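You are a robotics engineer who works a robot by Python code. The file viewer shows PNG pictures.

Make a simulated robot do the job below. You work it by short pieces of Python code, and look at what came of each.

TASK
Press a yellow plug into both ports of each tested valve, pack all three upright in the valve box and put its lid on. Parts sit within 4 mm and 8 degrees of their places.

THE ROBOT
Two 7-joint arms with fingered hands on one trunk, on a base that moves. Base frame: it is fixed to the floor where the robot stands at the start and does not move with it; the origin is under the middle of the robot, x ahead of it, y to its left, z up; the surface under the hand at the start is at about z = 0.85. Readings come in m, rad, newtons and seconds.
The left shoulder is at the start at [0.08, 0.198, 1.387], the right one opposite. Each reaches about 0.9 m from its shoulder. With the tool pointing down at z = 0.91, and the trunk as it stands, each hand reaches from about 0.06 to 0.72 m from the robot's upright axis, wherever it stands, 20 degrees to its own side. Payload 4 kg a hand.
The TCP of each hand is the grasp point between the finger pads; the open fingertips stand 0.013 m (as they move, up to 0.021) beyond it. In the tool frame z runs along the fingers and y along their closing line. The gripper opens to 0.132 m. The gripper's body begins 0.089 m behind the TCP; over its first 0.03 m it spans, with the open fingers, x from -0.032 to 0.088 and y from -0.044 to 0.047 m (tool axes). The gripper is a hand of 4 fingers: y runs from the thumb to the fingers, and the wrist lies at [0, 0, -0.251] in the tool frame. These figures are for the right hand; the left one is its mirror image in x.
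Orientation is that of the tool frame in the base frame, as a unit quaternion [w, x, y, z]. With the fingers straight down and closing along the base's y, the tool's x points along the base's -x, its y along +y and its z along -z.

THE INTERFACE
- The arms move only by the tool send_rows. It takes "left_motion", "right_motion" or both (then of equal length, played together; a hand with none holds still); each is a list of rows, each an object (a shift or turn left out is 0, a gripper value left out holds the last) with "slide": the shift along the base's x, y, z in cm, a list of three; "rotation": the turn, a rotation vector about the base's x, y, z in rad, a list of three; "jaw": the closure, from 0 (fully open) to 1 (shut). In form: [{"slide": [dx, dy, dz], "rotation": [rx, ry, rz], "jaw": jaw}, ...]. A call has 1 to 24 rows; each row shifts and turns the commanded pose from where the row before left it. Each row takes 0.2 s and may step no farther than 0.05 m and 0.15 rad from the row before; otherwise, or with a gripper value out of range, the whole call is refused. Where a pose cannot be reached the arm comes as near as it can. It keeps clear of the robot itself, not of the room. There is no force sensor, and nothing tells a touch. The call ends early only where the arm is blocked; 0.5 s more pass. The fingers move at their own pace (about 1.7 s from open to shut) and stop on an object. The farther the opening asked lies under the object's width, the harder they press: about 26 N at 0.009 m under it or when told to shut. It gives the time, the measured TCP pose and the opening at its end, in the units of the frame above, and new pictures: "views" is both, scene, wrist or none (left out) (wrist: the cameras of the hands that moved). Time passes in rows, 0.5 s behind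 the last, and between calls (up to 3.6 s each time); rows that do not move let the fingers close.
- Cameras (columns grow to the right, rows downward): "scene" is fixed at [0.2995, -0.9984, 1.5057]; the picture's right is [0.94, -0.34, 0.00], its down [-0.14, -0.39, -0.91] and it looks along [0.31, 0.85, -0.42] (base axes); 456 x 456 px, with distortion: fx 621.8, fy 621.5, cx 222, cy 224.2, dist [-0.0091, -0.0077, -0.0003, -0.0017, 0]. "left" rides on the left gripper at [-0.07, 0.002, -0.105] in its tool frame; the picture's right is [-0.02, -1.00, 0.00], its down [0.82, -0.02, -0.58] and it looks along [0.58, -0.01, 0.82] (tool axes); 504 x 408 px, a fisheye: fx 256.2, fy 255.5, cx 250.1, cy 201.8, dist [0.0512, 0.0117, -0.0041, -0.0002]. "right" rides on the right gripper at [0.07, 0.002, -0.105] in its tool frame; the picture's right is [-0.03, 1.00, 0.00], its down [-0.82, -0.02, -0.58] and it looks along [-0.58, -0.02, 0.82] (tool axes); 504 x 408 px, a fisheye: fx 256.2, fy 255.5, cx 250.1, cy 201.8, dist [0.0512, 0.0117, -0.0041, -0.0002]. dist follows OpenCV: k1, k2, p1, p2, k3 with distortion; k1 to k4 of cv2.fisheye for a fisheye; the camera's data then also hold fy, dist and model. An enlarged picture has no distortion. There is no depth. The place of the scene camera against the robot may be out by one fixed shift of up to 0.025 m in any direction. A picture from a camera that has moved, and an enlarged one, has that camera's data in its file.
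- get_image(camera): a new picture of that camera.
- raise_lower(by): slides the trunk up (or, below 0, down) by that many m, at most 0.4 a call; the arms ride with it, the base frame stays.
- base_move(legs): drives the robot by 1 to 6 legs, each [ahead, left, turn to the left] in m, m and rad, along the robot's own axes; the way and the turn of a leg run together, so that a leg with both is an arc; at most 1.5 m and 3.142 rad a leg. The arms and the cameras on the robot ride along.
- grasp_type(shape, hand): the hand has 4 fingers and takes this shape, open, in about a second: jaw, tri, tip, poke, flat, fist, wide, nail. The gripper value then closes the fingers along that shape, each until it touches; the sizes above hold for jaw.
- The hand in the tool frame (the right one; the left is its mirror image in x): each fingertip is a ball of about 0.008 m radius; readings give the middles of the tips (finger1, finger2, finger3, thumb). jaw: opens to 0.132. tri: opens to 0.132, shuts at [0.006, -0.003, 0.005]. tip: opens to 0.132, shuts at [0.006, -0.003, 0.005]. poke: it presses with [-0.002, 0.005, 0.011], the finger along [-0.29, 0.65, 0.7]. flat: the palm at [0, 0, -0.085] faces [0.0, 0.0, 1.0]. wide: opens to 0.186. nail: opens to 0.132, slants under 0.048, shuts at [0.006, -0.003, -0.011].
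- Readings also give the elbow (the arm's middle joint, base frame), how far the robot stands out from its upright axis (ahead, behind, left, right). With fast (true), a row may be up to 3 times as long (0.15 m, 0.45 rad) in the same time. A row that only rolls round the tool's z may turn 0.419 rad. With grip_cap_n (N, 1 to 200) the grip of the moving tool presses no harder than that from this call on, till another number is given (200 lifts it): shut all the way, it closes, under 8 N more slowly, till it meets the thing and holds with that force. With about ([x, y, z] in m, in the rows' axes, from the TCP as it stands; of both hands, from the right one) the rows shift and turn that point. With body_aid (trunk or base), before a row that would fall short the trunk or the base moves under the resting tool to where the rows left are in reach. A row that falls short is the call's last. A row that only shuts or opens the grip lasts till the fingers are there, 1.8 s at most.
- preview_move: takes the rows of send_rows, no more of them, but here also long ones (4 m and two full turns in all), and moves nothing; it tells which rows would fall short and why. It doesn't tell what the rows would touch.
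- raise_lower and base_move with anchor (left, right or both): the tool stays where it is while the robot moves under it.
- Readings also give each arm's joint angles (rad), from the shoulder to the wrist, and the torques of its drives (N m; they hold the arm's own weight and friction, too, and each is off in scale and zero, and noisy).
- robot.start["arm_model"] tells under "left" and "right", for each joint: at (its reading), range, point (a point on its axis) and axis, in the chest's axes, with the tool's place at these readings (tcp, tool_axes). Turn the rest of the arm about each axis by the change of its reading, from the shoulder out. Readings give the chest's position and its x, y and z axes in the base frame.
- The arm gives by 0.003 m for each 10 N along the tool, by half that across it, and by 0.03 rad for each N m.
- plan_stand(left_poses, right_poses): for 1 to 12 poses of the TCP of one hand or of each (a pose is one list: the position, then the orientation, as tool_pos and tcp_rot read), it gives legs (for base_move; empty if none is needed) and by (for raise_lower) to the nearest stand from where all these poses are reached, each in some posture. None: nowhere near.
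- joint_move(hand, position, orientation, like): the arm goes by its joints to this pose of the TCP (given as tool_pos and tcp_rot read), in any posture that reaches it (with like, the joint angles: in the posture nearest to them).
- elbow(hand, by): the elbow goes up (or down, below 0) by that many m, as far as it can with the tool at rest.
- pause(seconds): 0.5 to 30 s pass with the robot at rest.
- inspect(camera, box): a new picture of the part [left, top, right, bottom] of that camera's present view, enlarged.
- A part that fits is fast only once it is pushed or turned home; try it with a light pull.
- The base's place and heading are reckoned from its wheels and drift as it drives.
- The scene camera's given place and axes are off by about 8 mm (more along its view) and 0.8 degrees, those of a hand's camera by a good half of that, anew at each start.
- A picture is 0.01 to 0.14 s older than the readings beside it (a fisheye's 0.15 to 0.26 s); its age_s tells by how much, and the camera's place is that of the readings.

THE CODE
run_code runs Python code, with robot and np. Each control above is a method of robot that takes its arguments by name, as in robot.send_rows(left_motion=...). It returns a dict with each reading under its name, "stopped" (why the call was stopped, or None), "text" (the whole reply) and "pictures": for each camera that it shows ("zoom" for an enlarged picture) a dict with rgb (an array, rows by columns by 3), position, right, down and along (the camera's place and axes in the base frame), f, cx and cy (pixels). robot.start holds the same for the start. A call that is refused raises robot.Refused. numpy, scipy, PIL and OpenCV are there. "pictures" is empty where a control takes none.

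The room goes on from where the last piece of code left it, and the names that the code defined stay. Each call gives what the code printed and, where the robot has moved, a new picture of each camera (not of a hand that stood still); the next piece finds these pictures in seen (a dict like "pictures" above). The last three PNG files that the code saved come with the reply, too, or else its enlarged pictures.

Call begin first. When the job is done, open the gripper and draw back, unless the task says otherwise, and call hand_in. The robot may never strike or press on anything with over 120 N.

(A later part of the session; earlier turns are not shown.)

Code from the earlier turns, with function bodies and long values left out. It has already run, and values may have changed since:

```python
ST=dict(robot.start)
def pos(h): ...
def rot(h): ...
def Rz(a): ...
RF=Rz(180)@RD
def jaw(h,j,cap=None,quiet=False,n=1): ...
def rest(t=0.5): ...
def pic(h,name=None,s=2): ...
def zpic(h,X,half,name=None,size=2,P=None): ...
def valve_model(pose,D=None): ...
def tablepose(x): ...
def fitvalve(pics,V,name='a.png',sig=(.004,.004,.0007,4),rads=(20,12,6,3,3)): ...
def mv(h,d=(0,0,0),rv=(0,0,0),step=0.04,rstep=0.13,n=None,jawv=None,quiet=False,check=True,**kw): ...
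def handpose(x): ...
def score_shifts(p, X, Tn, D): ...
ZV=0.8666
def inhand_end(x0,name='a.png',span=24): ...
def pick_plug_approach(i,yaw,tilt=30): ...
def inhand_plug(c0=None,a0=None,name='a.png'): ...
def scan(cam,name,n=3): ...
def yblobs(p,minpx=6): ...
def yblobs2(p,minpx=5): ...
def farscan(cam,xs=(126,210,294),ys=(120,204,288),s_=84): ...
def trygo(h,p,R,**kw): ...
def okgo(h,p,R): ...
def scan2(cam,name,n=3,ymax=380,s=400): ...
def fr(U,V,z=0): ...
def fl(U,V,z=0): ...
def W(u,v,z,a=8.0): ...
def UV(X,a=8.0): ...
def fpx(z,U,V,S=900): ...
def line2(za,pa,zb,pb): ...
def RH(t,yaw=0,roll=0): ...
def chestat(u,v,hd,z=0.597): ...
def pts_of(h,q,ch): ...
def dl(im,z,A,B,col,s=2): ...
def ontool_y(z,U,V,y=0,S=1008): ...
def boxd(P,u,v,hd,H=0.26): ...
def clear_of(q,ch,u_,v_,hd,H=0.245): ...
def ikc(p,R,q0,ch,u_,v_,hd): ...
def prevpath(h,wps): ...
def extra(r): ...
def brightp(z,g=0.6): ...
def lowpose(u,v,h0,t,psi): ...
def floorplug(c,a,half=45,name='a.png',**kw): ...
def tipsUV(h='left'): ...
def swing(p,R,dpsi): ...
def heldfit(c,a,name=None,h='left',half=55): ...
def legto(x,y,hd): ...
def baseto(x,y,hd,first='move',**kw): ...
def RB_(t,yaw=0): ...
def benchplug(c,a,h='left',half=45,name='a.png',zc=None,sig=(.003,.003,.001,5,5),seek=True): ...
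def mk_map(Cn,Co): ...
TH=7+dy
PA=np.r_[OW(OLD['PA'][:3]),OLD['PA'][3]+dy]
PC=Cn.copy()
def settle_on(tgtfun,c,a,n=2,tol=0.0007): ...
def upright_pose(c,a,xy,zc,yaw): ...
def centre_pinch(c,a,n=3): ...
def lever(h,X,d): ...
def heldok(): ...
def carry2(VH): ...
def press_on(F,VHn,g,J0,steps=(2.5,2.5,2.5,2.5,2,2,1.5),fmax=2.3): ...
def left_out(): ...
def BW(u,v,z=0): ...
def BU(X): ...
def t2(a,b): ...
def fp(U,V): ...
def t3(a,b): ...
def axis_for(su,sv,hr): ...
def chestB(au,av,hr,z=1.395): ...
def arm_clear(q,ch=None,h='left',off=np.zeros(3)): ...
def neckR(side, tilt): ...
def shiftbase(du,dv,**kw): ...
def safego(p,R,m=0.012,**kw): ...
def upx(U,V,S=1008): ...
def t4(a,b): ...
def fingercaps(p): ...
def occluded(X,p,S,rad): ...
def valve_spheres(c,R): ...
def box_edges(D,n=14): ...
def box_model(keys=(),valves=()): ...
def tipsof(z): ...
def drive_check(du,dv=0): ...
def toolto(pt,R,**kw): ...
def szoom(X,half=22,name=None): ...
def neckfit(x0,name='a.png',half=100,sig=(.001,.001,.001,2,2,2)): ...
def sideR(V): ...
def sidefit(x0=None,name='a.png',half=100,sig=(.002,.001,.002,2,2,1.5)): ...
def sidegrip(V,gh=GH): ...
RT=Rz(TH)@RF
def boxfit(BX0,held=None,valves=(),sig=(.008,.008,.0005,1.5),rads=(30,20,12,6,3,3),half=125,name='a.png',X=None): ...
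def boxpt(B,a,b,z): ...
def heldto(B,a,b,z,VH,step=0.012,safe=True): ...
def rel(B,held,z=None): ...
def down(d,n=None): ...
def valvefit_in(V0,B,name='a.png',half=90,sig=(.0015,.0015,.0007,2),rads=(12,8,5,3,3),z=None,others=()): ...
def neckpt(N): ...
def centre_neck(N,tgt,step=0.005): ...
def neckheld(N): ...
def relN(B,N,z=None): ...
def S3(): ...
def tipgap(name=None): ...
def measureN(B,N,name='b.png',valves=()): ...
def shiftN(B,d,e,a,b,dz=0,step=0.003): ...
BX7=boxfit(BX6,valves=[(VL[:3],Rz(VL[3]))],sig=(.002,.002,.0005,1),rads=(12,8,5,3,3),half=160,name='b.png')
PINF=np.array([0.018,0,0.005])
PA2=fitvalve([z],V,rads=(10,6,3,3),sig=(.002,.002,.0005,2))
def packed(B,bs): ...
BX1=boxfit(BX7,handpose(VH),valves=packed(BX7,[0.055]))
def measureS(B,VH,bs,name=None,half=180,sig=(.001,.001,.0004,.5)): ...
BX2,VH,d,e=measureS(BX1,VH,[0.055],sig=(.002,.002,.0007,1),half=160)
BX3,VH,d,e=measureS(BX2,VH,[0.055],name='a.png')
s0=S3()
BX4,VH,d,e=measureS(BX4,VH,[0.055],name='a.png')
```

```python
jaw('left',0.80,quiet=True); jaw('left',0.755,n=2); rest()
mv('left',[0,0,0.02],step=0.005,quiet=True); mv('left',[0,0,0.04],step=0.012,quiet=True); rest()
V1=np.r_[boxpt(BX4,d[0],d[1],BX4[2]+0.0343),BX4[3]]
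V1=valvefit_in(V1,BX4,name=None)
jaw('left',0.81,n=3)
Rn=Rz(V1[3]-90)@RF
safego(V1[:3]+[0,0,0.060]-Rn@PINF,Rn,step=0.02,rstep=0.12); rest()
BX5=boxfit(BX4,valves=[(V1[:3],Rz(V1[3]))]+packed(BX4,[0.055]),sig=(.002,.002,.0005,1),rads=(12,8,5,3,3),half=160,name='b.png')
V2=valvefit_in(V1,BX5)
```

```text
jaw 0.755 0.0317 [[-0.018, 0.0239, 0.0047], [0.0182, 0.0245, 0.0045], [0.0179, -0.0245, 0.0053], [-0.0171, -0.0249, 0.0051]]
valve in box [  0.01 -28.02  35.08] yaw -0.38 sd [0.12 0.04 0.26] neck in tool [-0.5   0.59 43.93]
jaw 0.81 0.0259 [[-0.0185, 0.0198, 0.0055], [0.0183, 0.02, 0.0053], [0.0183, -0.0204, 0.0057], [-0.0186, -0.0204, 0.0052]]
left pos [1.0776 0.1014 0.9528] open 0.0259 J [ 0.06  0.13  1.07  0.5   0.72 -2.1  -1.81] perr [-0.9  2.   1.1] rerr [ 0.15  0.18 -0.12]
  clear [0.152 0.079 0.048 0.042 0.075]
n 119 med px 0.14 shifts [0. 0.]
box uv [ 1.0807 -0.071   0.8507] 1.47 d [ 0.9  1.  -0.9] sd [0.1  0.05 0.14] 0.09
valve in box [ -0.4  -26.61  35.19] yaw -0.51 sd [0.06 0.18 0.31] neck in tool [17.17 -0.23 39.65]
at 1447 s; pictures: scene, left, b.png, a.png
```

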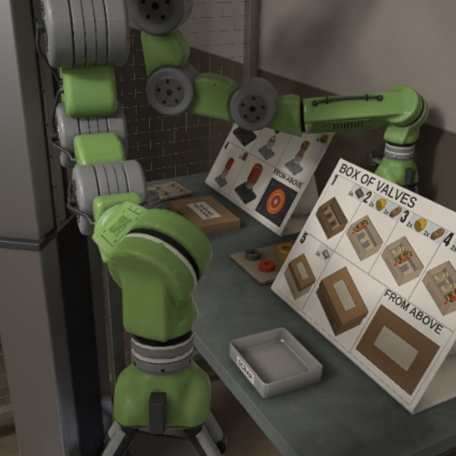

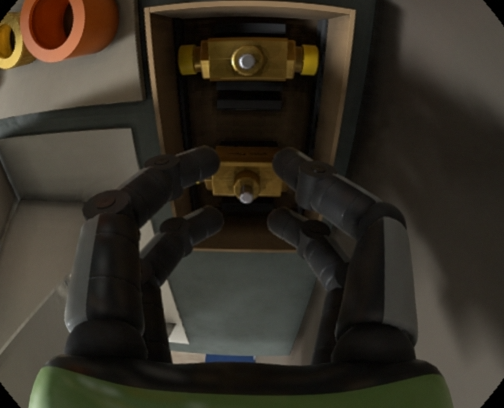

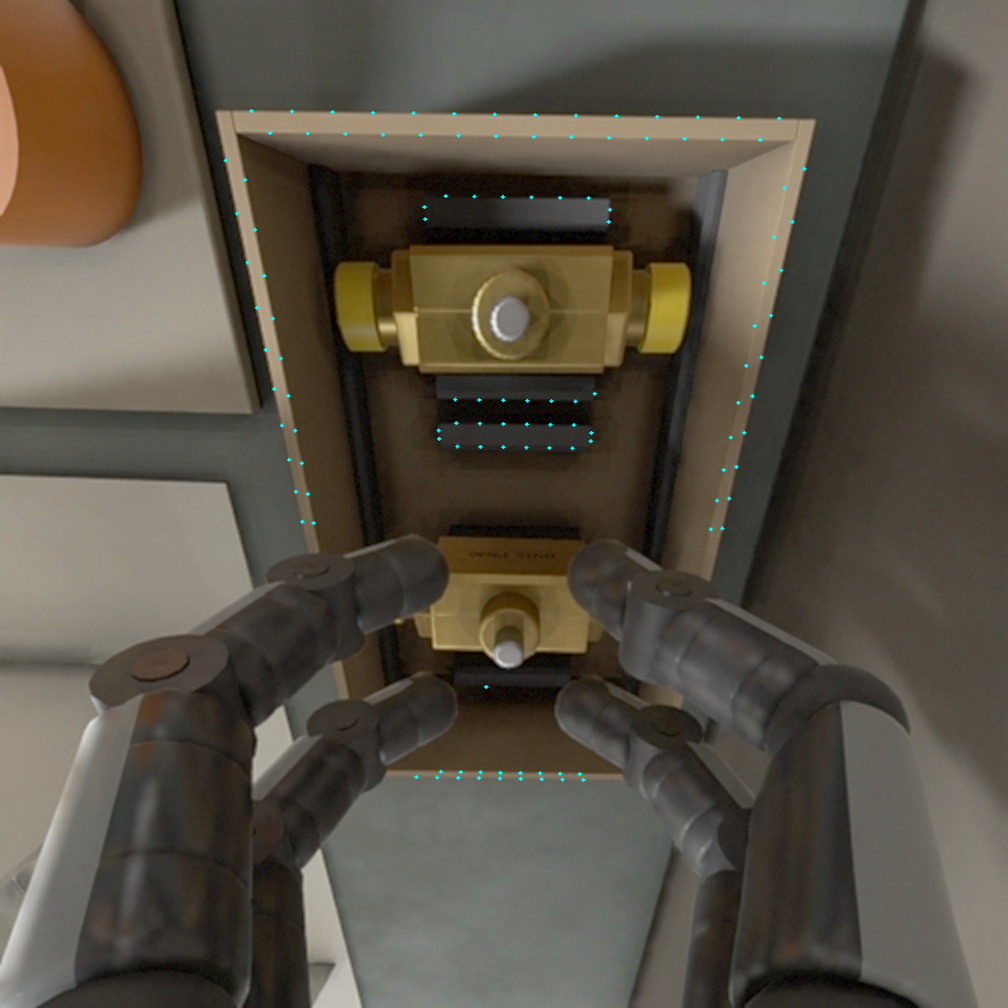

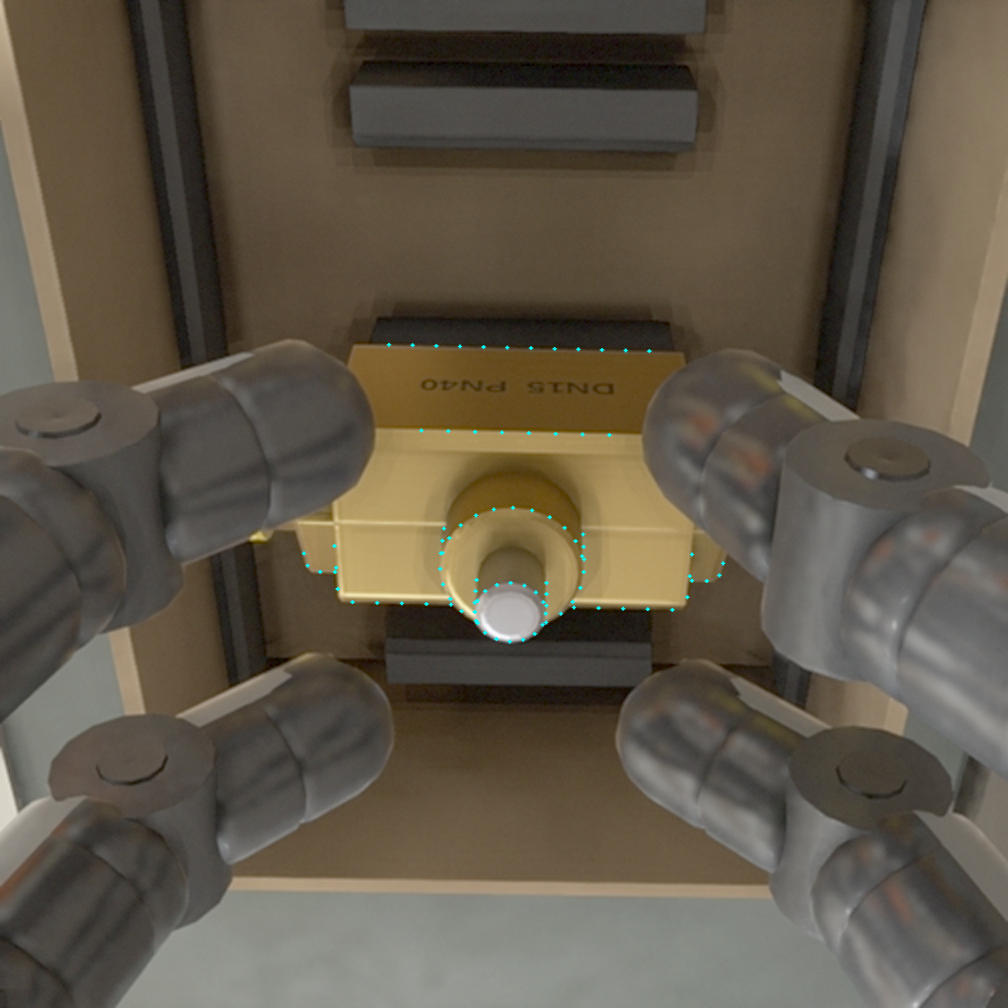

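```python
N=np.array([0.01717,-0.00023,0.03965+0.0243,0,0,0])
N=centre_neck(N,[0.0174,0.0002,0.012]); N=neckfit(N,None); print(S3())
N=centre_neck(N,[0.0174,0.0002,0.006],0.003); N=neckfit(N,None); sf=S3(); print(sf)
for k in range(3):
    n=neckpt(N)[0]; N=centre_neck(N,[0.0174,n[1],n[2]-0.0013],0.001); N=neckfit(N); print(S3())
    if S3()<sf-2.2: break
```

```text
valve in tool [17.64 -0.54 35.74] [0.2 0.4 0.1] neck [17.46 -0.48 11.44] tips [[-18.5, 19.8, 5.5], [18.3, 20.0, 5.3], [18.3, -20.4, 5.7], [-18.6, -20.4, 5.2]]
31.7
valve in tool [17.32  0.43 31.6 ] [0.  0.4 0.3] neck [17.13  0.44  7.3 ] tips [[-18.5, 19.8, 5.5], [18.3, 20.0, 5.3], [18.3, -20.4, 5.7], [-18.6, -20.4, 5.2]]
32.2
valve in tool [17.44  0.51 29.92] [-0.1  0.4  0.3] neck [17.28  0.46  5.62] tips [[-18.5, 19.8, 5.5], [18.3, 20.0, 5.3], [18.3, -20.4, 5.7], [-18.6, -20.4, 5.2]]
31.8
valve in tool [17.42  0.2  28.64] [0.1 0.4 0.2] neck [17.23  0.23  4.34] tips [[-18.5, 19.8, 5.5], [18.3, 20.0, 5.3], [18.3, -20.4, 5.7], [-18.6, -20.4, 5.2]]
31.2
valve in tool [17.14  0.53 28.49] [0.2 0.4 0.1] neck [16.97  0.62  4.19] tips [[-18.5, 19.8, 5.5], [18.3, 20.0, 5.3], [18.3, -20.4, 5.7], [-18.6, -20.4, 5.2]]
27.5
at 1453 s; pictures: scene, left, a.png
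```

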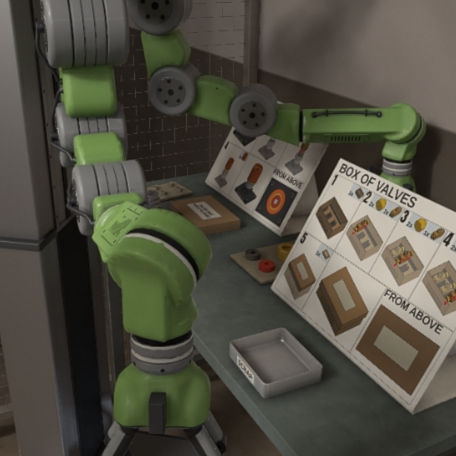

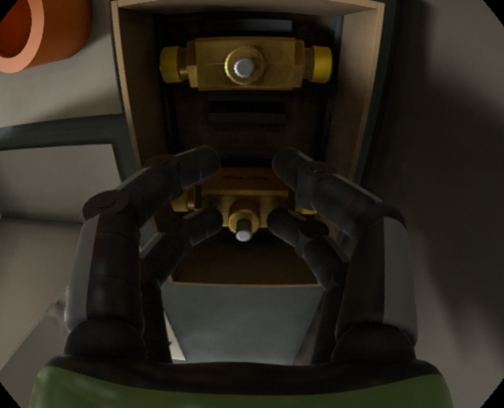

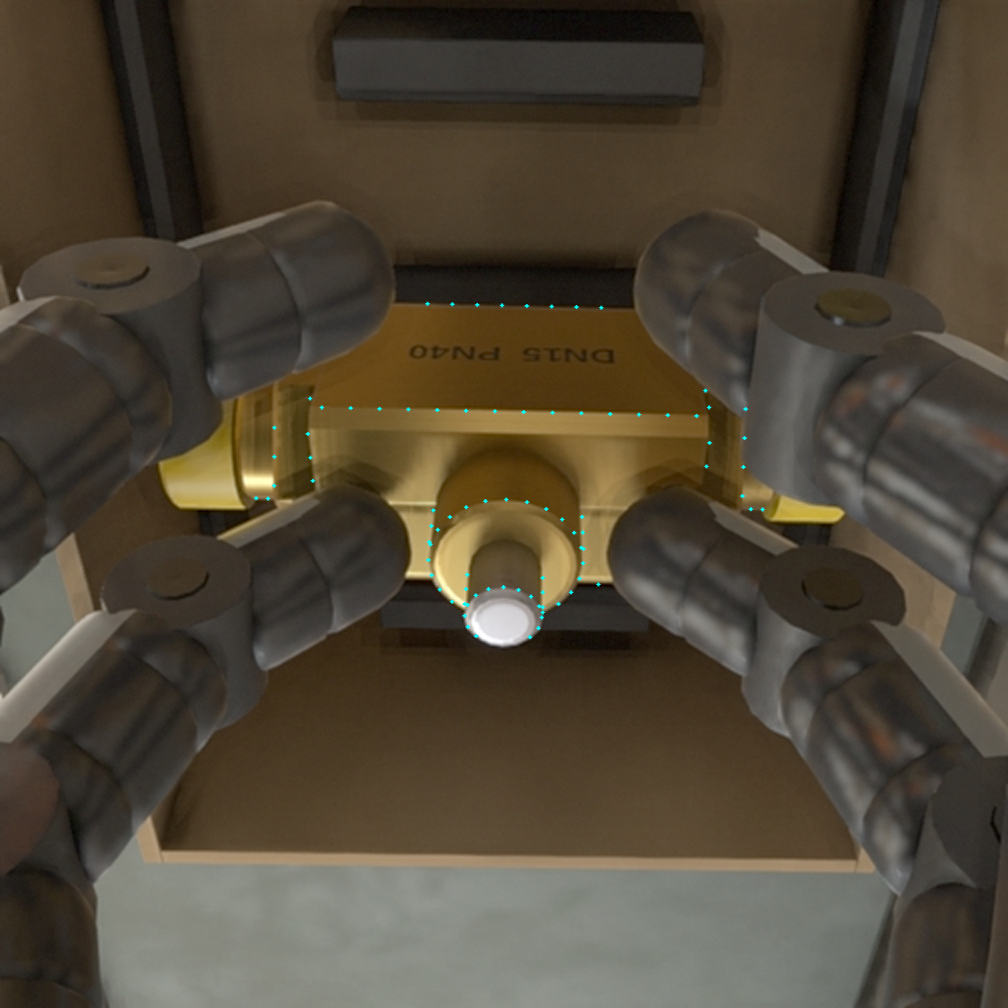

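```python
n=neckpt(N)[0]; mv('left',rot('left')@[-0.0008,0,-0.0004],quiet=True); rest(); N=neckfit(N,None); print(S3())
jaw('left',1,cap=16,n=4); rest(2.5)
N=neckfit(N,None); print(S3())
z0=pic('left')['TP'][2]
for k in range(4):
    mv('left',[0,0,0.0015],step=0.0005,quiet=True); rest(); print('lift',round(pic('left')['TP'][2]-z0,4),S3())
    N=neckfit(N)
    if neckpt(N)[0][2]>0.0062: break
```

```text
valve in tool [18.13  0.08 28.86] [-0.2  0.4  0.3] neck [17.96 -0.01  4.56] tips [[-18.5, 19.8, 5.5], [18.3, 20.0, 5.3], [18.4, -21.1, 4.4], [-18.6, -20.4, 5.2]]
28.2
jaw 1 0.0035 [[-0.0181, 0.0061, 0.0037], [0.0174, 0.0153, 0.0042], [0.0177, -0.0147, 0.0042], [-0.0189, -0.0041, 0.0036]]
valve in tool [18.63  0.63 27.89] [ 0.  -0.8  0.9] neck [18.98  0.64  3.59] tips [[-18.1, 6.1, 3.7], [17.4, 15.3, 4.2], [17.7, -14.7, 4.2], [-18.9, -4.1, 3.6]]
29.8
lift 0.0004 35.9
valve in tool [18.6   0.69 28.09] [ 0.1 -1.   1.2] neck [19.04  0.72  3.79] tips [[-18.1, 6.1, 3.7], [17.4, 15.3, 4.2], [17.7, -14.7, 4.2], [-18.9, -4.1, 3.6]]
lift 0.0009 37.7
valve in tool [18.61  0.71 28.14] [ 0.1 -0.9 -0.3] neck [19.01  0.77  3.84] tips [[-18.1, 6.1, 3.7], [17.4, 15.3, 4.2], [17.7, -14.7, 4.2], [-18.9, -4.1, 3.6]]
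lift 0.0027 37.6
valve in tool [18.62  0.65 28.18] [ 0.2 -1.  -0.3] neck [19.06  0.75  3.89] tips [[-18.1, 6.1, 3.7], [17.4, 15.3, 4.2], [17.7, -14.7, 4.2], [-18.9, -4.1, 3.6]]
lift 0.005 37.5
valve in tool [18.59  0.65 28.2 ] [ 0.2 -1.1 -0.6] neck [19.05  0.73  3.91] tips [[-18.1, 6.1, 3.7], [17.4, 15.3, 4.2], [17.7, -14.7, 4.2], [-18.9, -4.1, 3.6]]
at 1464 s; pictures: scene, left, a.png
```

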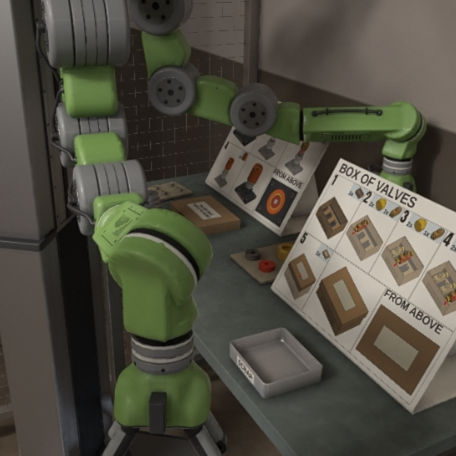

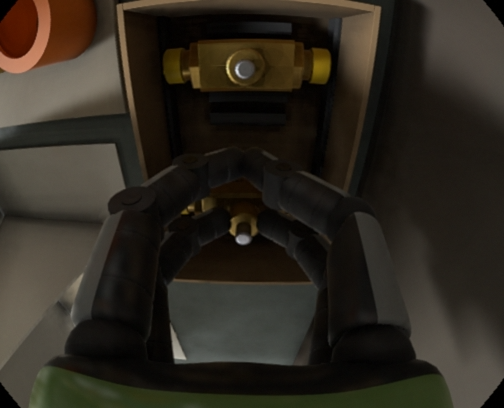

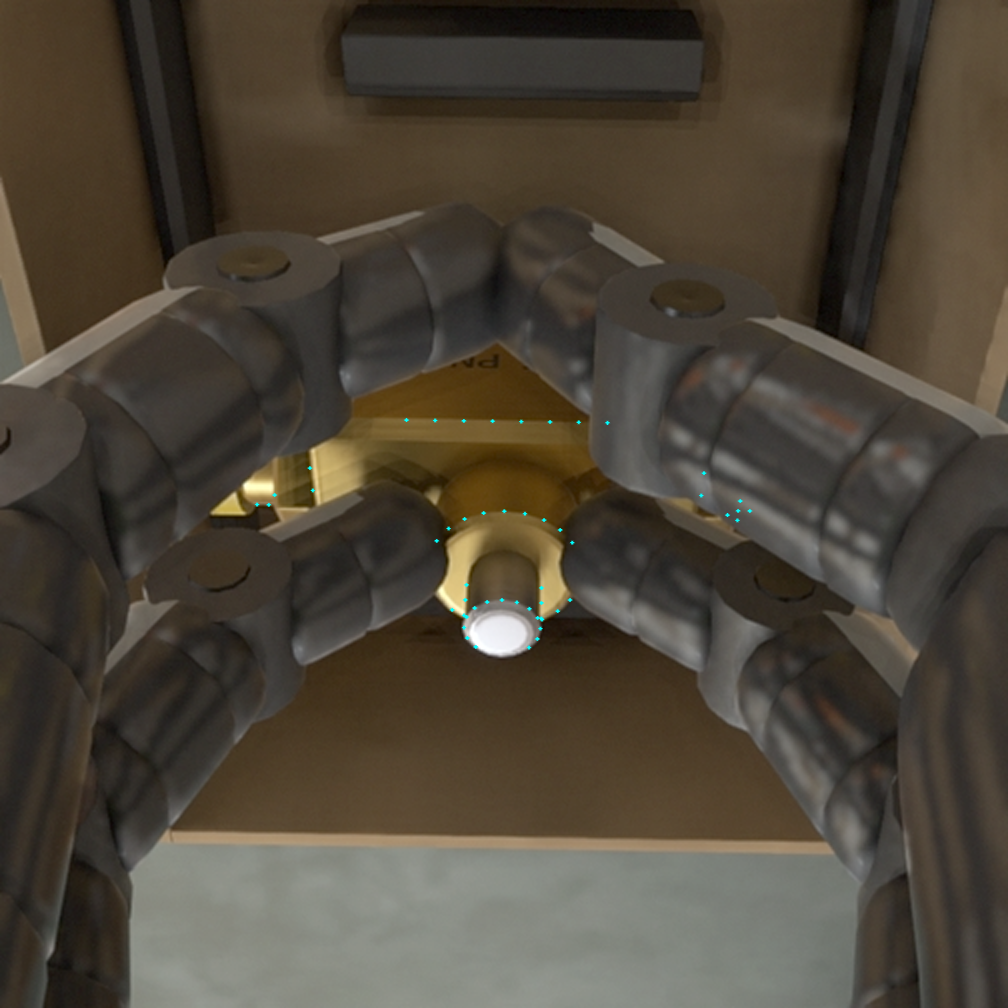

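```python
BX6,N,d,e=measureN(BX5,N,None,valves=packed(BX5,[0.055]))
assert d[2]>0.036
shiftN(BX6,d,e,0,-0.055)
BX6,N,d,e=measureN(BX6,N,valves=packed(BX6,[0.055])); print(S3(),arm_clear(np.array(ST['left_joint angles'])))
```

```text
valve in tool [18.57  0.59 28.13] [ 0.3 -1.  -0.5] neck [19.01  0.71  3.83] tips [[-18.1, 6.1, 3.7], [17.4, 15.3, 4.2], [17.7, -14.7, 4.2], [-18.9, -4.1, 3.6]]
n 124 med px 0.27 shifts [0. 0.]
box uv [ 1.0812 -0.0717  0.8515] 1.45 d [ 0.6 -0.6  0.8] sd [0.11 0.05 0.13] 0.09
valve in box [ -0.93 -26.8   39.64] z 0.8912 ang [ 1.32 -0.1   0.16] J [ 0.06  0.15  0.98  0.51  0.66 -2.01 -1.87] tq [11.94, 15.81, 9.77]
valve in tool [18.34  0.33 27.89] [ 0.7 -1.2 -0.9] neck [18.84  0.64  3.6 ] tips [[-18.1, 6.1, 3.7], [17.4, 15.3, 4.2], [17.7, -14.7, 4.2], [-18.9, -4.1, 3.6]]
n 86 med px 0.19 shifts [0. 0.]
box uv [ 1.0804 -0.072   0.8516] 1.49 d [-0.7 -0.4  0. ] sd [0.1  0.1  0.13] 0.13
valve in box [  0.55 -53.8   39.66] z 0.8912 ang [ 1.43 -0.52  0.48] J [ 0.02  0.25  0.9   0.46  0.65 -1.97 -1.84] tq [12.7, 15.78, 9.72]
38.2 [0.13  0.053 0.035 0.039 0.071]
at 1467 s; pictures: scene, left, b.png
```

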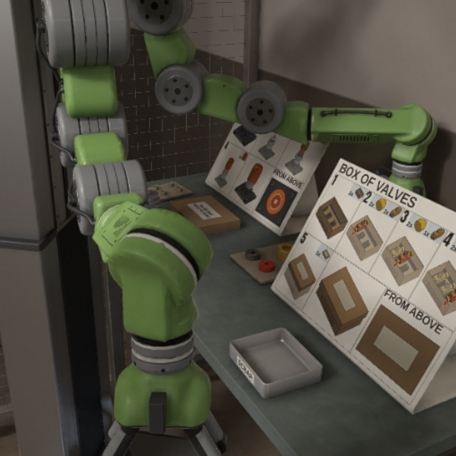

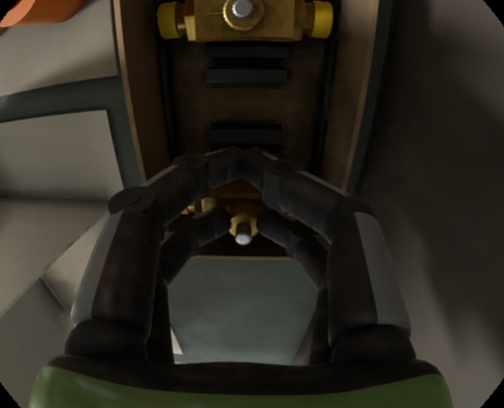

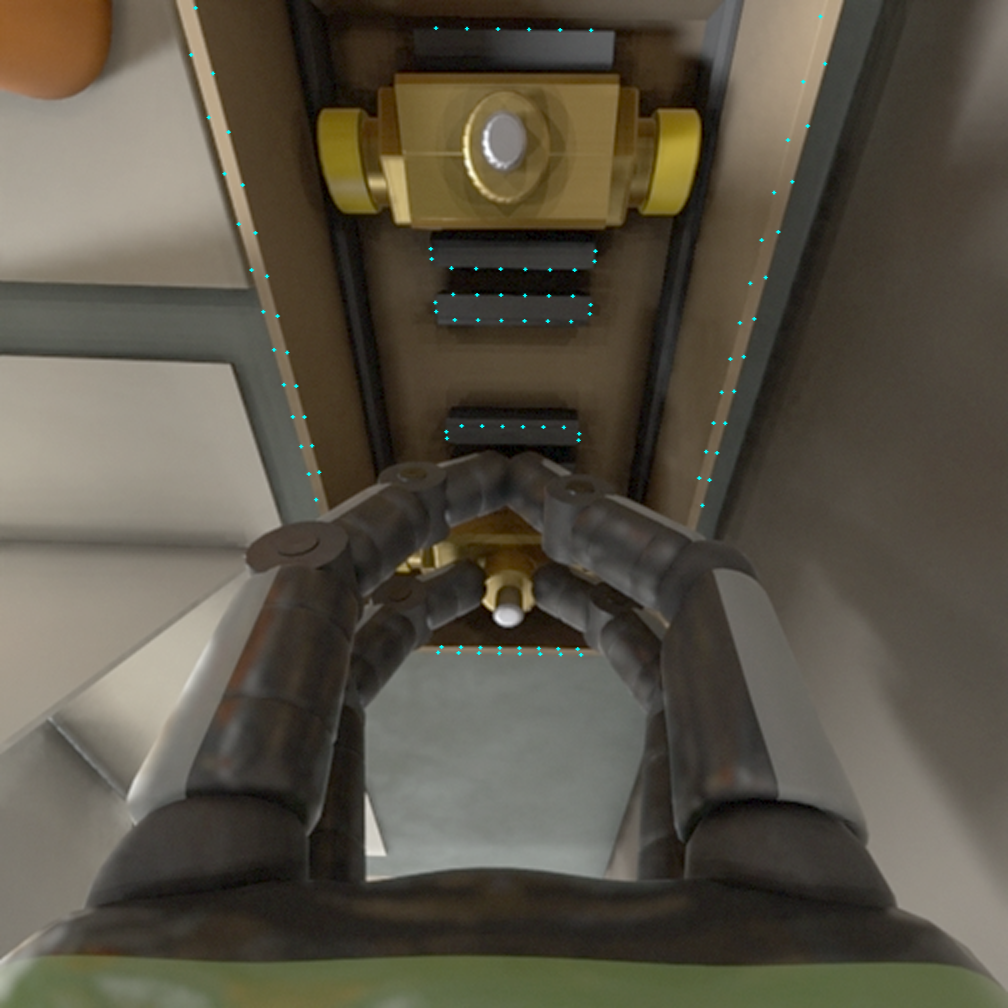

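```python
s0=S3()
mv('left',Rz(BX6[3])@[-0.0003,-0.0005,-0.010],step=0.002,quiet=True); rest()
BX6,N,d,e=measureN(BX6,N,None,valves=packed(BX6,[0.055])); print(S3())
if S3()>s0-1.8 and d[2]<0.032:
    mv('left',[0,0,-(d[2]-0.0215)],step=0.002,quiet=True); rest()
    BX6,N,d,e=measureN(BX6,N,valves=packed(BX6,[0.055])); print(S3())
    for k in range(4):
        mv('left',[0,0,-0.0016],step=0.001,quiet=True); rest(); s=S3(); print(s, pic('left')['TP'][2])
        if s<s0-5.5: break
    BX6,N,d,e=measureN(BX6,N,valves=packed(BX6,[0.055])); print(S3(),arm_clear(np.array(ST['left_joint angles'])))
```

```text
valve in tool [18.32  0.59 27.85] [ 0.3 -1.1 -0.6] neck [18.78  0.73  3.56] tips [[-18.1, 6.1, 3.7], [17.4, 15.3, 4.2], [17.7, -14.7, 4.2], [-18.9, -4.1, 3.6]]
n 76 med px 0.19 shifts [0. 0.]
box uv [ 1.0808 -0.0715  0.8517] 1.36 d [0.3 0.6 0.1] sd [0.1  0.1  0.12] 0.13
valve in box [  0.92 -54.09  29.56] z 0.8813 ang [ 1.45 -0.14  0.28] J [ 0.02  0.26  0.87  0.45  0.63 -1.94 -1.86] tq [12.71, 15.71, 9.57]
38.0
valve in tool [18.41  0.75 27.94] [ 0.1 -1.1 -0.3] neck [18.86  0.77  3.64] tips [[-18.1, 6.1, 3.7], [17.4, 15.3, 4.2], [17.7, -14.7, 4.2], [-18.9, -4.1, 3.6]]
n 41 med px 0.54 shifts [0. 0.]
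box uv [ 1.0822 -0.0714  0.8514] 1.26 d [ 1.3  0.3 -0.3] sd [0.24 0.98 0.13] 0.19
valve in box [ -2.56 -54.07  21.32] z 0.8727 ang [1.37 0.23 0.16] J [ 0.02  0.27  0.85  0.45  0.62 -1.91 -1.87] tq [12.72, 15.77, 9.68]
38.2
37.9 0.898565282451683
35.5 0.8994921373495534
31.9 0.899109307676461
valve in tool [18.8   1.12 27.99] [-0.4 -0.9 -0.9] neck [19.17  0.95  3.7 ] tips [[-18.1, 6.1, 3.7], [17.4, 15.3, 4.2], [18.3, -12.9, 4.2], [-18.9, -4.1, 3.6]]
n 41 med px 0.71 shifts [0. 0.]
box uv [ 1.0833 -0.0714  0.8517] 1.23 d [1.1 0.2 0.3] sd [0.24 0.98 0.14] 0.21
valve in box [ -1.96 -53.61  19.37] z 0.8711 ang [1.02 0.59 0.85] J [ 0.02  0.27  0.83  0.45  0.61 -1.9  -1.88] tq [10.61, 13.51, 7.81]
31.9 [0.127 0.051 0.029 0.038 0.071]
at 1474 s; pictures: scene, left, b.png
```

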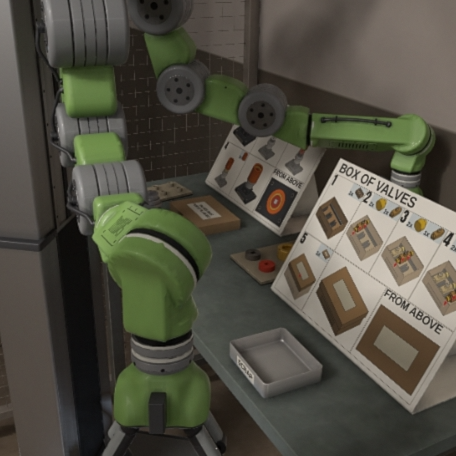

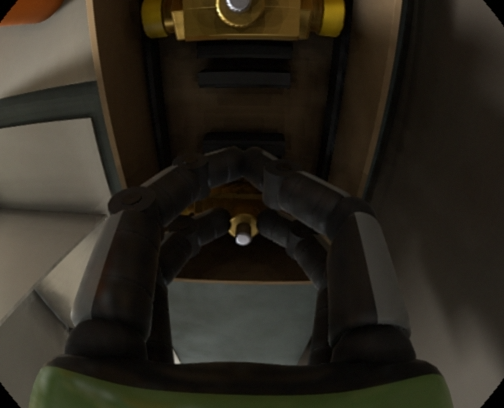

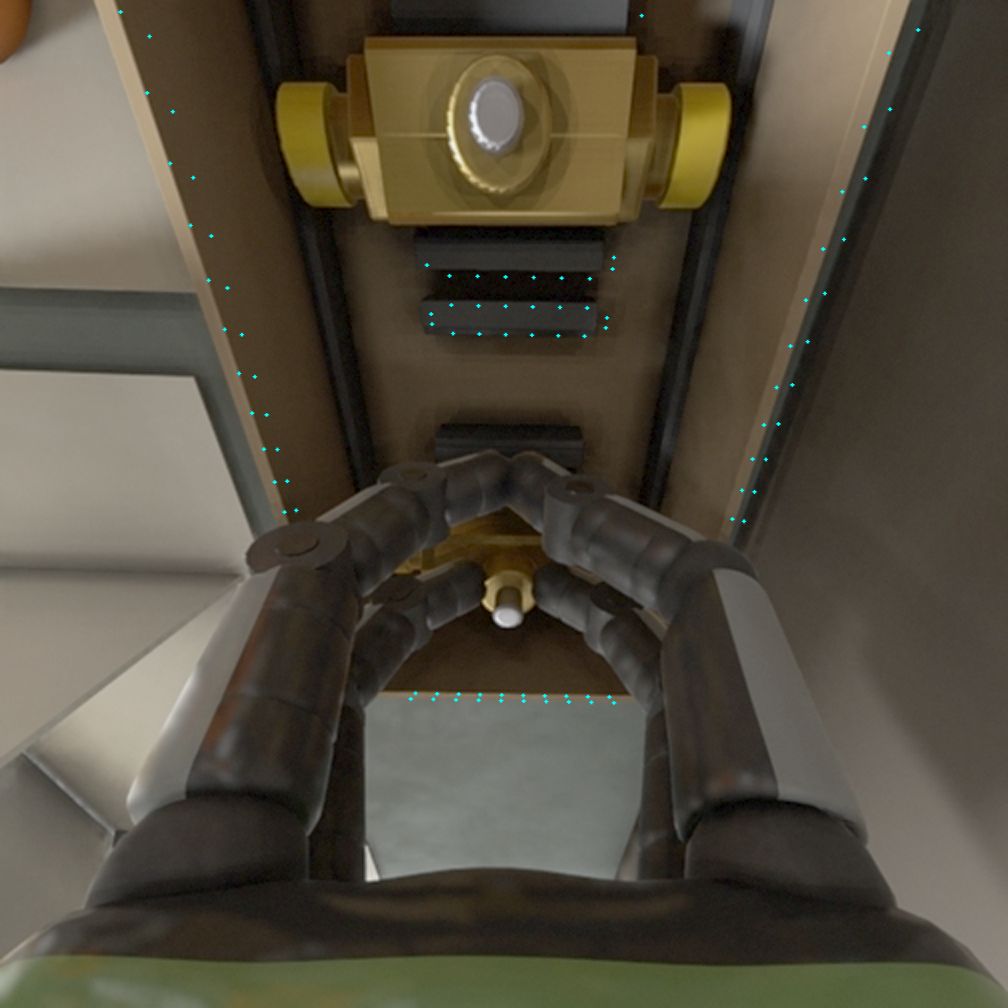

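```python
jaw('left',0.88,quiet=True); jaw('left',0.83,n=2); rest(1); print(ST['left_fingertips'])
mv('left',[0,0,0.02],step=0.004,quiet=True); mv('left',[0,0,0.04],step=0.012,quiet=True)
jaw('left',0.6,quiet=True); mv('left',Rz(TH)@[0,-0.025,0.0],step=0.012,quiet=True); rest()
BX7=boxfit(BX5,valves=packed(BX5,[0.055,-0.055]),sig=(.002,.002,.0005,1),rads=(10,6,3,3),half=160,name='b.png')
VR=valvefit_in(np.r_[boxpt(BX7,0.0005,-0.055,BX7[2]+0.019),BX7[3]],BX7,half=80)
print(arm_clear(np.array(ST['left_joint angles'])))
```

```text
jaw 0.83 0.0238 [[-0.0183, 0.0192, 0.0046], [0.018, 0.02, 0.0051], [0.0184, -0.0192, 0.0053], [-0.0177, -0.0188, 0.0052]]
[[-0.0183, 0.0192, 0.0046], [0.0176, 0.0202, 0.0046], [0.0181, -0.0196, 0.0057], [-0.0177, -0.0188, 0.0052]]
n 125 med px 0.15 shifts [0. 0.]
box uv [ 1.0806 -0.0716  0.8508] 1.48 d [-0.  -0.6  0.1] sd [0.07 0.08 0.15] 0.12
valve in box [  0.73 -55.43  19.21] yaw -0.35 sd [0.04 0.09 0.24] neck in tool [-5.95 -0.33 63.3 ]
[0.126 0.053 0.045 0.039 0.072]
at 1482 s; pictures: scene, left, b.png, a.png
```

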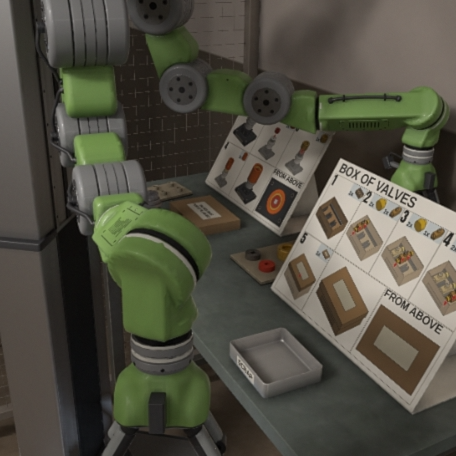

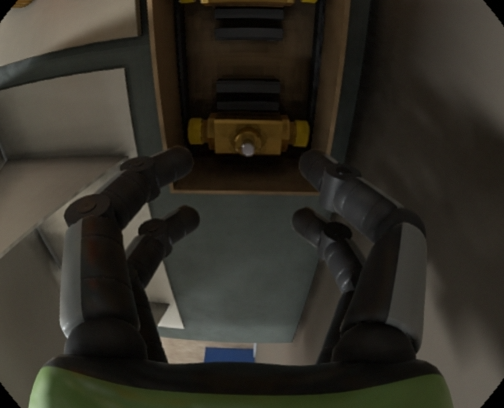

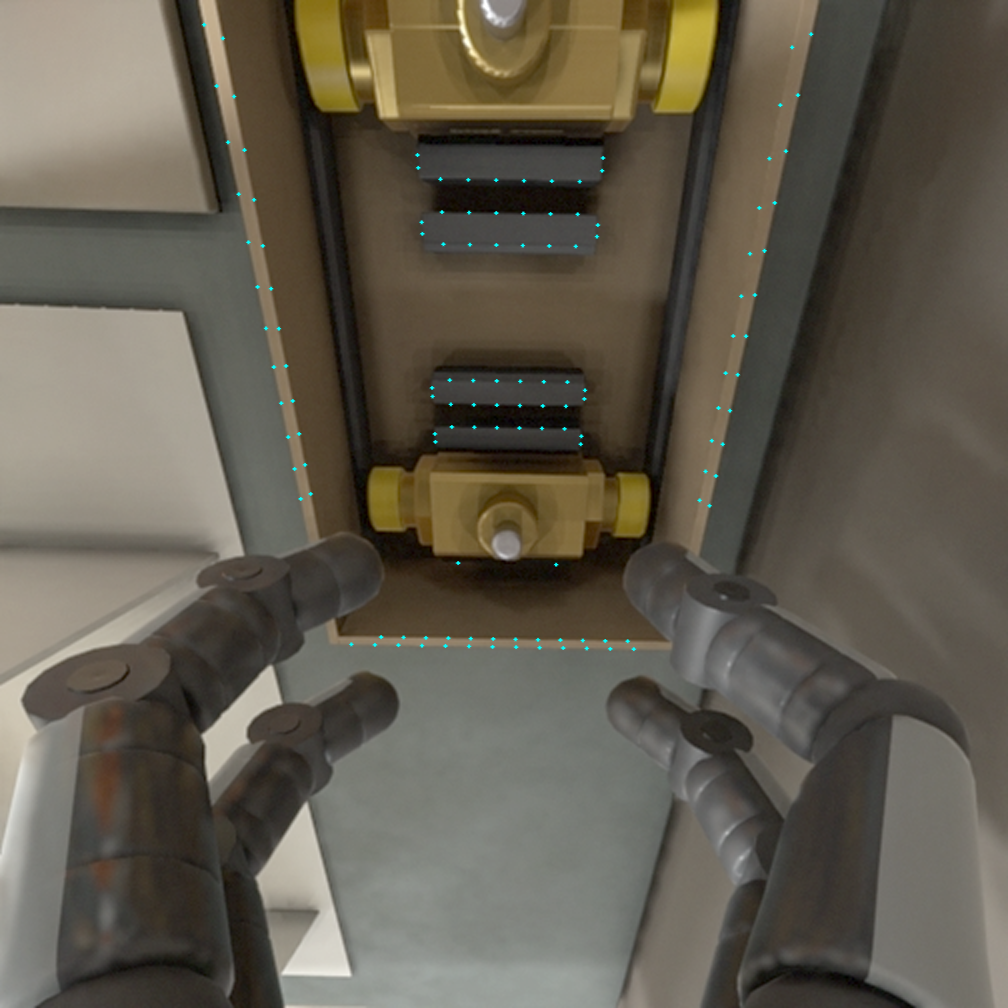

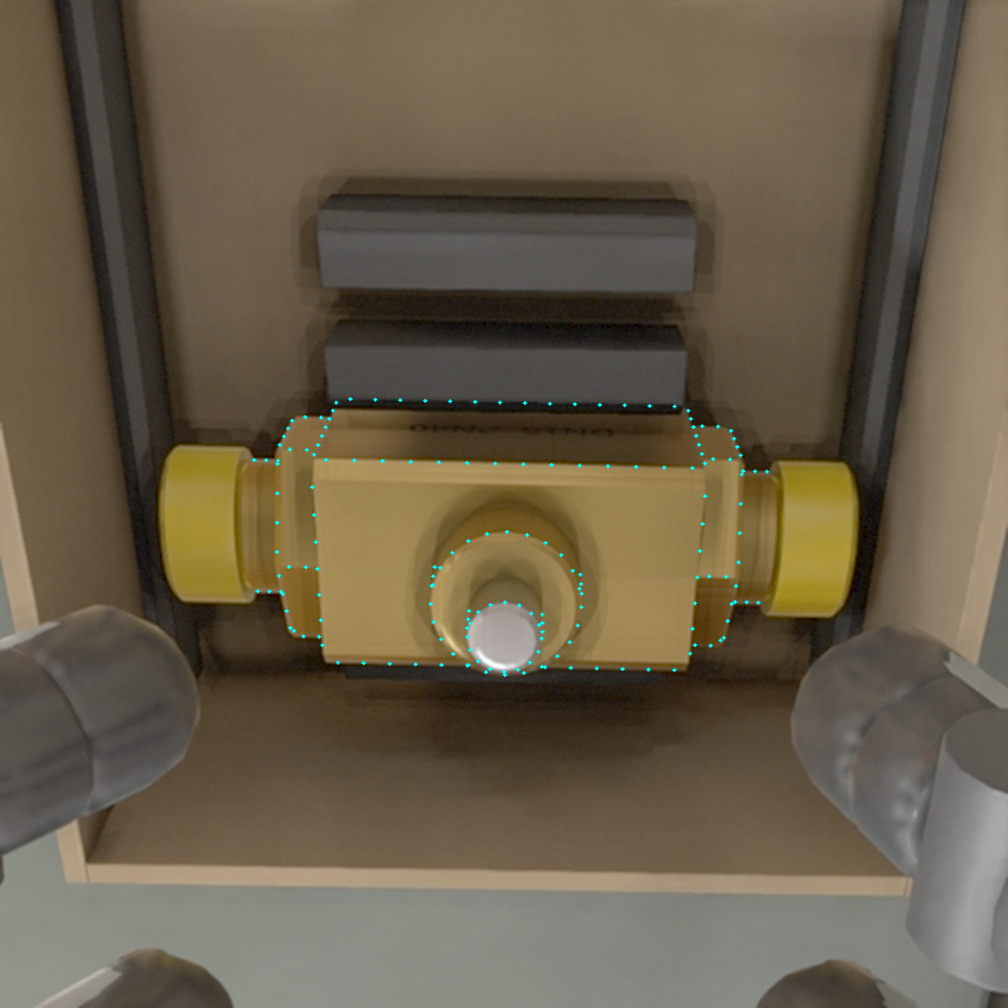

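```python
jaw('left',0.72,cap=200,quiet=True)
safego(BW(1.078,-0.05,0.975),rot('left'),step=0.03,quiet=True)
safego(BW(1.075,-0.03,0.975),RT,step=0.03,rstep=0.13,quiet=True)
safego(BW(1.07,0.02,0.975),RT,step=0.03,quiet=True)
assert drive_check(-0.425)>0.015
shiftbase(-0.425,0); jaw('left',0.66,quiet=True); print(BU(pos('left')))
V=PC.copy(); V[:3]+=PA2[:3]-PA[:3]; V[2]=ZV; V[3]+=0.5
safego(np.array(V[:3])+[0,0,0.085],sideR(V),step=0.03); rest()
def findvalve(V,half=85):
    z=zpic('left',V[:3],half); X,Tn,vis=valve_model(tablepose)(V,z,True); vis&=abs(((X-V[:3])@Rz(V[3]))[:,0])<0.036
    G=np.array([[a,b,0] for a in np.arange(-0.009,0.0091,0.0005) for b in np.arange(-0.009,0.0091,0.0005)])
    V=V.copy(); V[:3]+=G[score_shifts(z,X[vis],Tn[vis],G).argmax()]
    return fitvalve([z],V,rads=(10,6,3,3),sig=(.002,.002,.0005,3))
PC1=findvalve(V); print(BU(PC1[:3]))
```

```text
clear [0.171 0.103 0.05  0.044 0.07 ]
  clear [0.195 0.126 0.056 0.049 0.06 ]
  clear [0.219 0.155 0.06  0.048 0.097]
drive clearance 0.048
base [0.0359, 0.0903] -28.9 [] None
[0.6402 0.0067 0.9753]
left pos [0.6146 0.3112 0.9514] open 0.0445 J [ 0.7  -0.35  1.49  0.58  0.74 -2.13 -0.87] perr [-1.1  1.  -0.2] rerr [0.11 0.01 0.05]
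  clear [0.54  0.472 0.359 0.285 0.385]
n 137 med px 0.34 shifts [0. 0.]
valve [  0.6111   0.3092   0.8673 189.6164] d [-0.0374  0.0564  0.7397]
[0.6541 0.203  0.8673]
at 1494 s; pictures: scene, right, left, a.png
```

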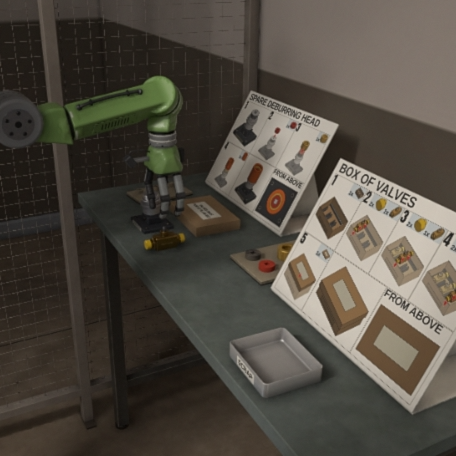

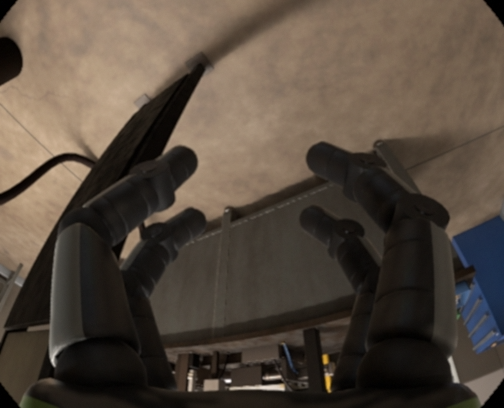

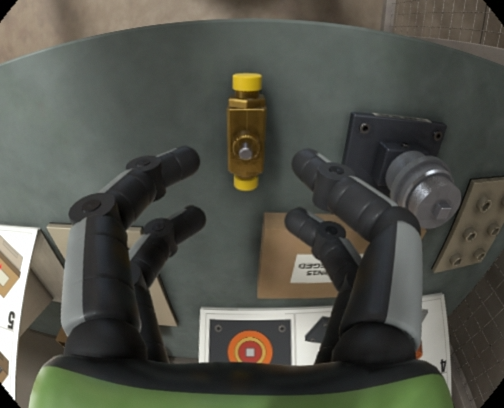

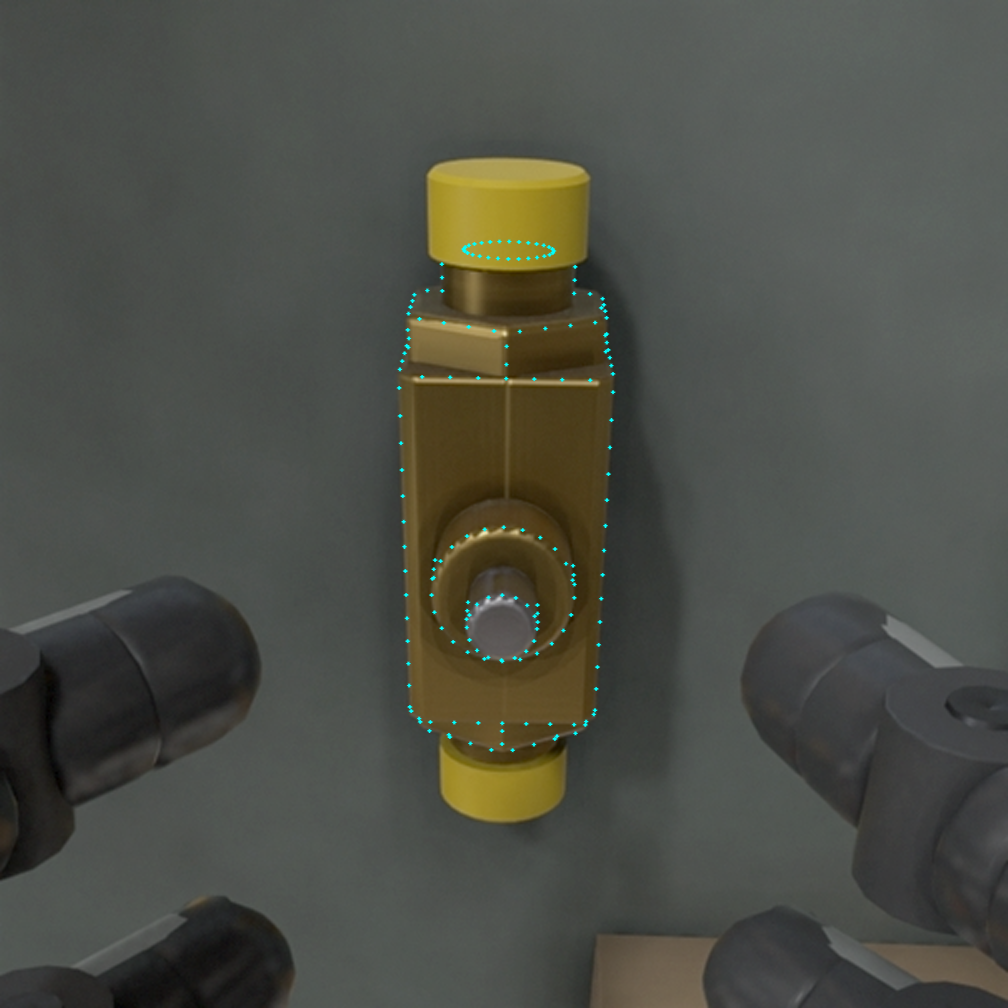

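```python
VH=sidegrip(PC1,0.0098)
rest(3); VH=sidefit(VH); print(ST['left_fingertips'])
```

```text
TP [ 0.001   0.0009 -0.0004]
jaw 1 0.0239 [[-0.0182, 0.0198, 0.0053], [0.0179, 0.0184, 0.0043], [0.0183, -0.0173, 0.0055], [-0.0183, -0.0184, 0.004]]
valve in tool [ 0.71  0.68 13.85] [-0.2  0.6  0.1] sd [0.16 0.08 0.19] [0.2 0.2 0.2] open 0.0239
valve in tool [ 0.87  0.71 13.96] [-0.1  0.2 -0.1] sd [0.16 0.08 0.19] [0.2 0.2 0.2] open 0.0239
[[-0.0182, 0.0198, 0.0053], [0.0179, 0.0184, 0.0043], [0.0183, -0.0173, 0.0055], [-0.0183, -0.0184, 0.004]]
at 1504 s; pictures: scene, left, a.png
```

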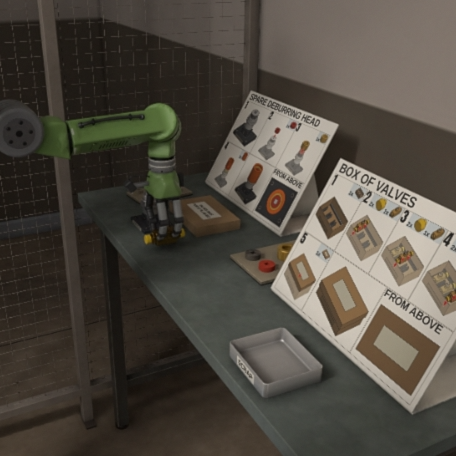

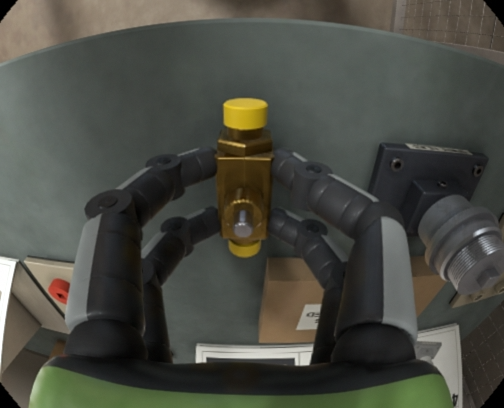

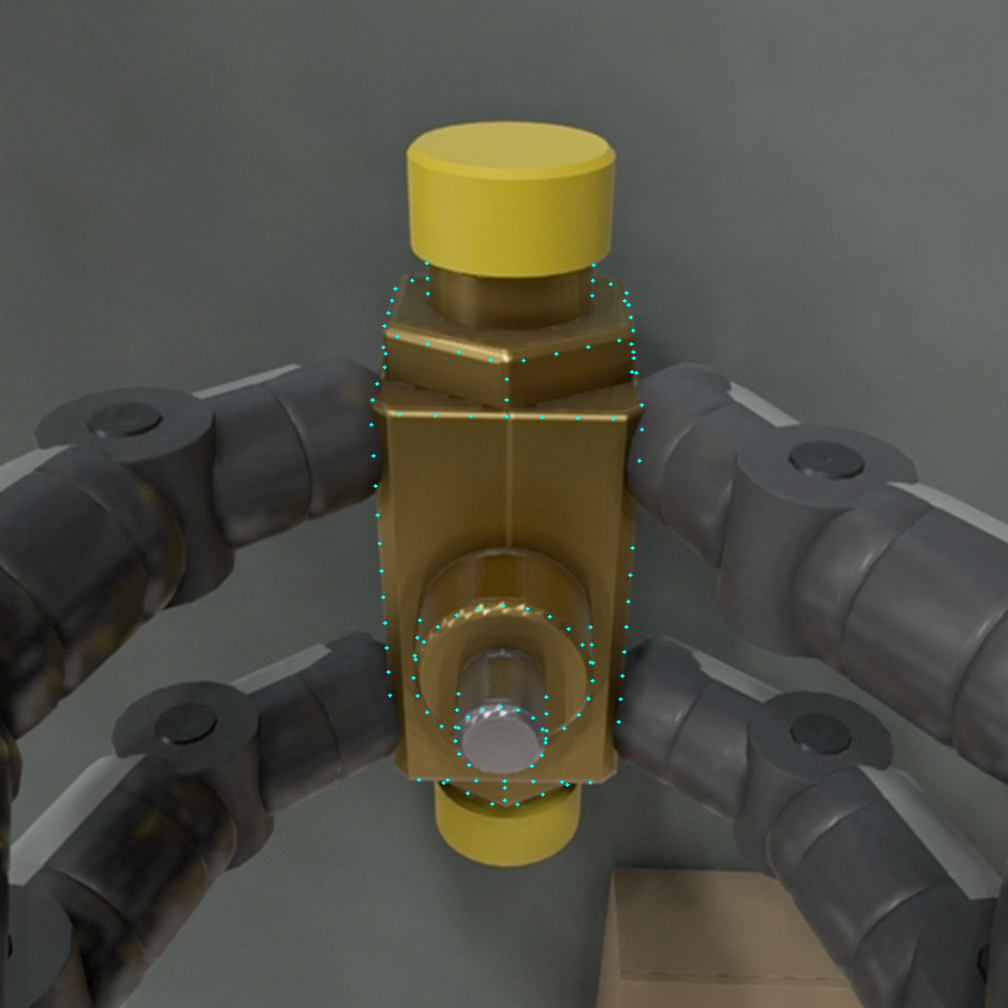

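```python
mv('left',[0,0,0.02],step=0.008,quiet=True)
safego(BW(0.64,0.011,0.915),RT,step=0.012,rstep=0.08,quiet=True)
VH=sidefit(VH,None)
mv('left',[0,0,0.063],step=0.01,quiet=True); rest()
VH=sidefit(VH,None); print(BU(pos('left')))
assert VH[2]<0.0148 and drive_check(0.43,0.009)>0.015
shiftbase(0.43,0.009); rest()
VH=sidefit(VH,None); print(BU(pos('left')))
BX1=boxfit(BX7,handpose(VH),valves=packed(BX7,[0.055,-0.055]))
```

```text
clear [0.507 0.42  0.249 0.169 0.276]
valve in tool [ 0.83  0.5  14.17] [ 0.3 -0.2 -0.2] sd [0.15 0.07 0.18] [0.2 0.2 0.1] open 0.0239
valve in tool [ 0.77  0.49 14.15] [ 0.3 -0.3 -0.3] sd [0.15 0.07 0.18] [0.2 0.2 0.1] open 0.0239
[0.6395 0.0103 0.9754]
drive clearance 0.048
base [0.4677, 0.1703] -28.5 [] None
valve in tool [ 0.27  0.46 13.31] [ 0.3  0.7 -0.4] sd [0.14 0.08 0.18] [0.2 0.2 0.2] open 0.0239
[1.0754 0.0188 0.9766]
n 122 med px 0.22 shifts [0. 0.]
box uv [ 1.08   -0.0707  0.8513] 1.64 d [-0.7  0.8  0.5] sd [0.1  0.19 0.24] 0.08
at 1515 s; pictures: scene, right, left, a.png
```

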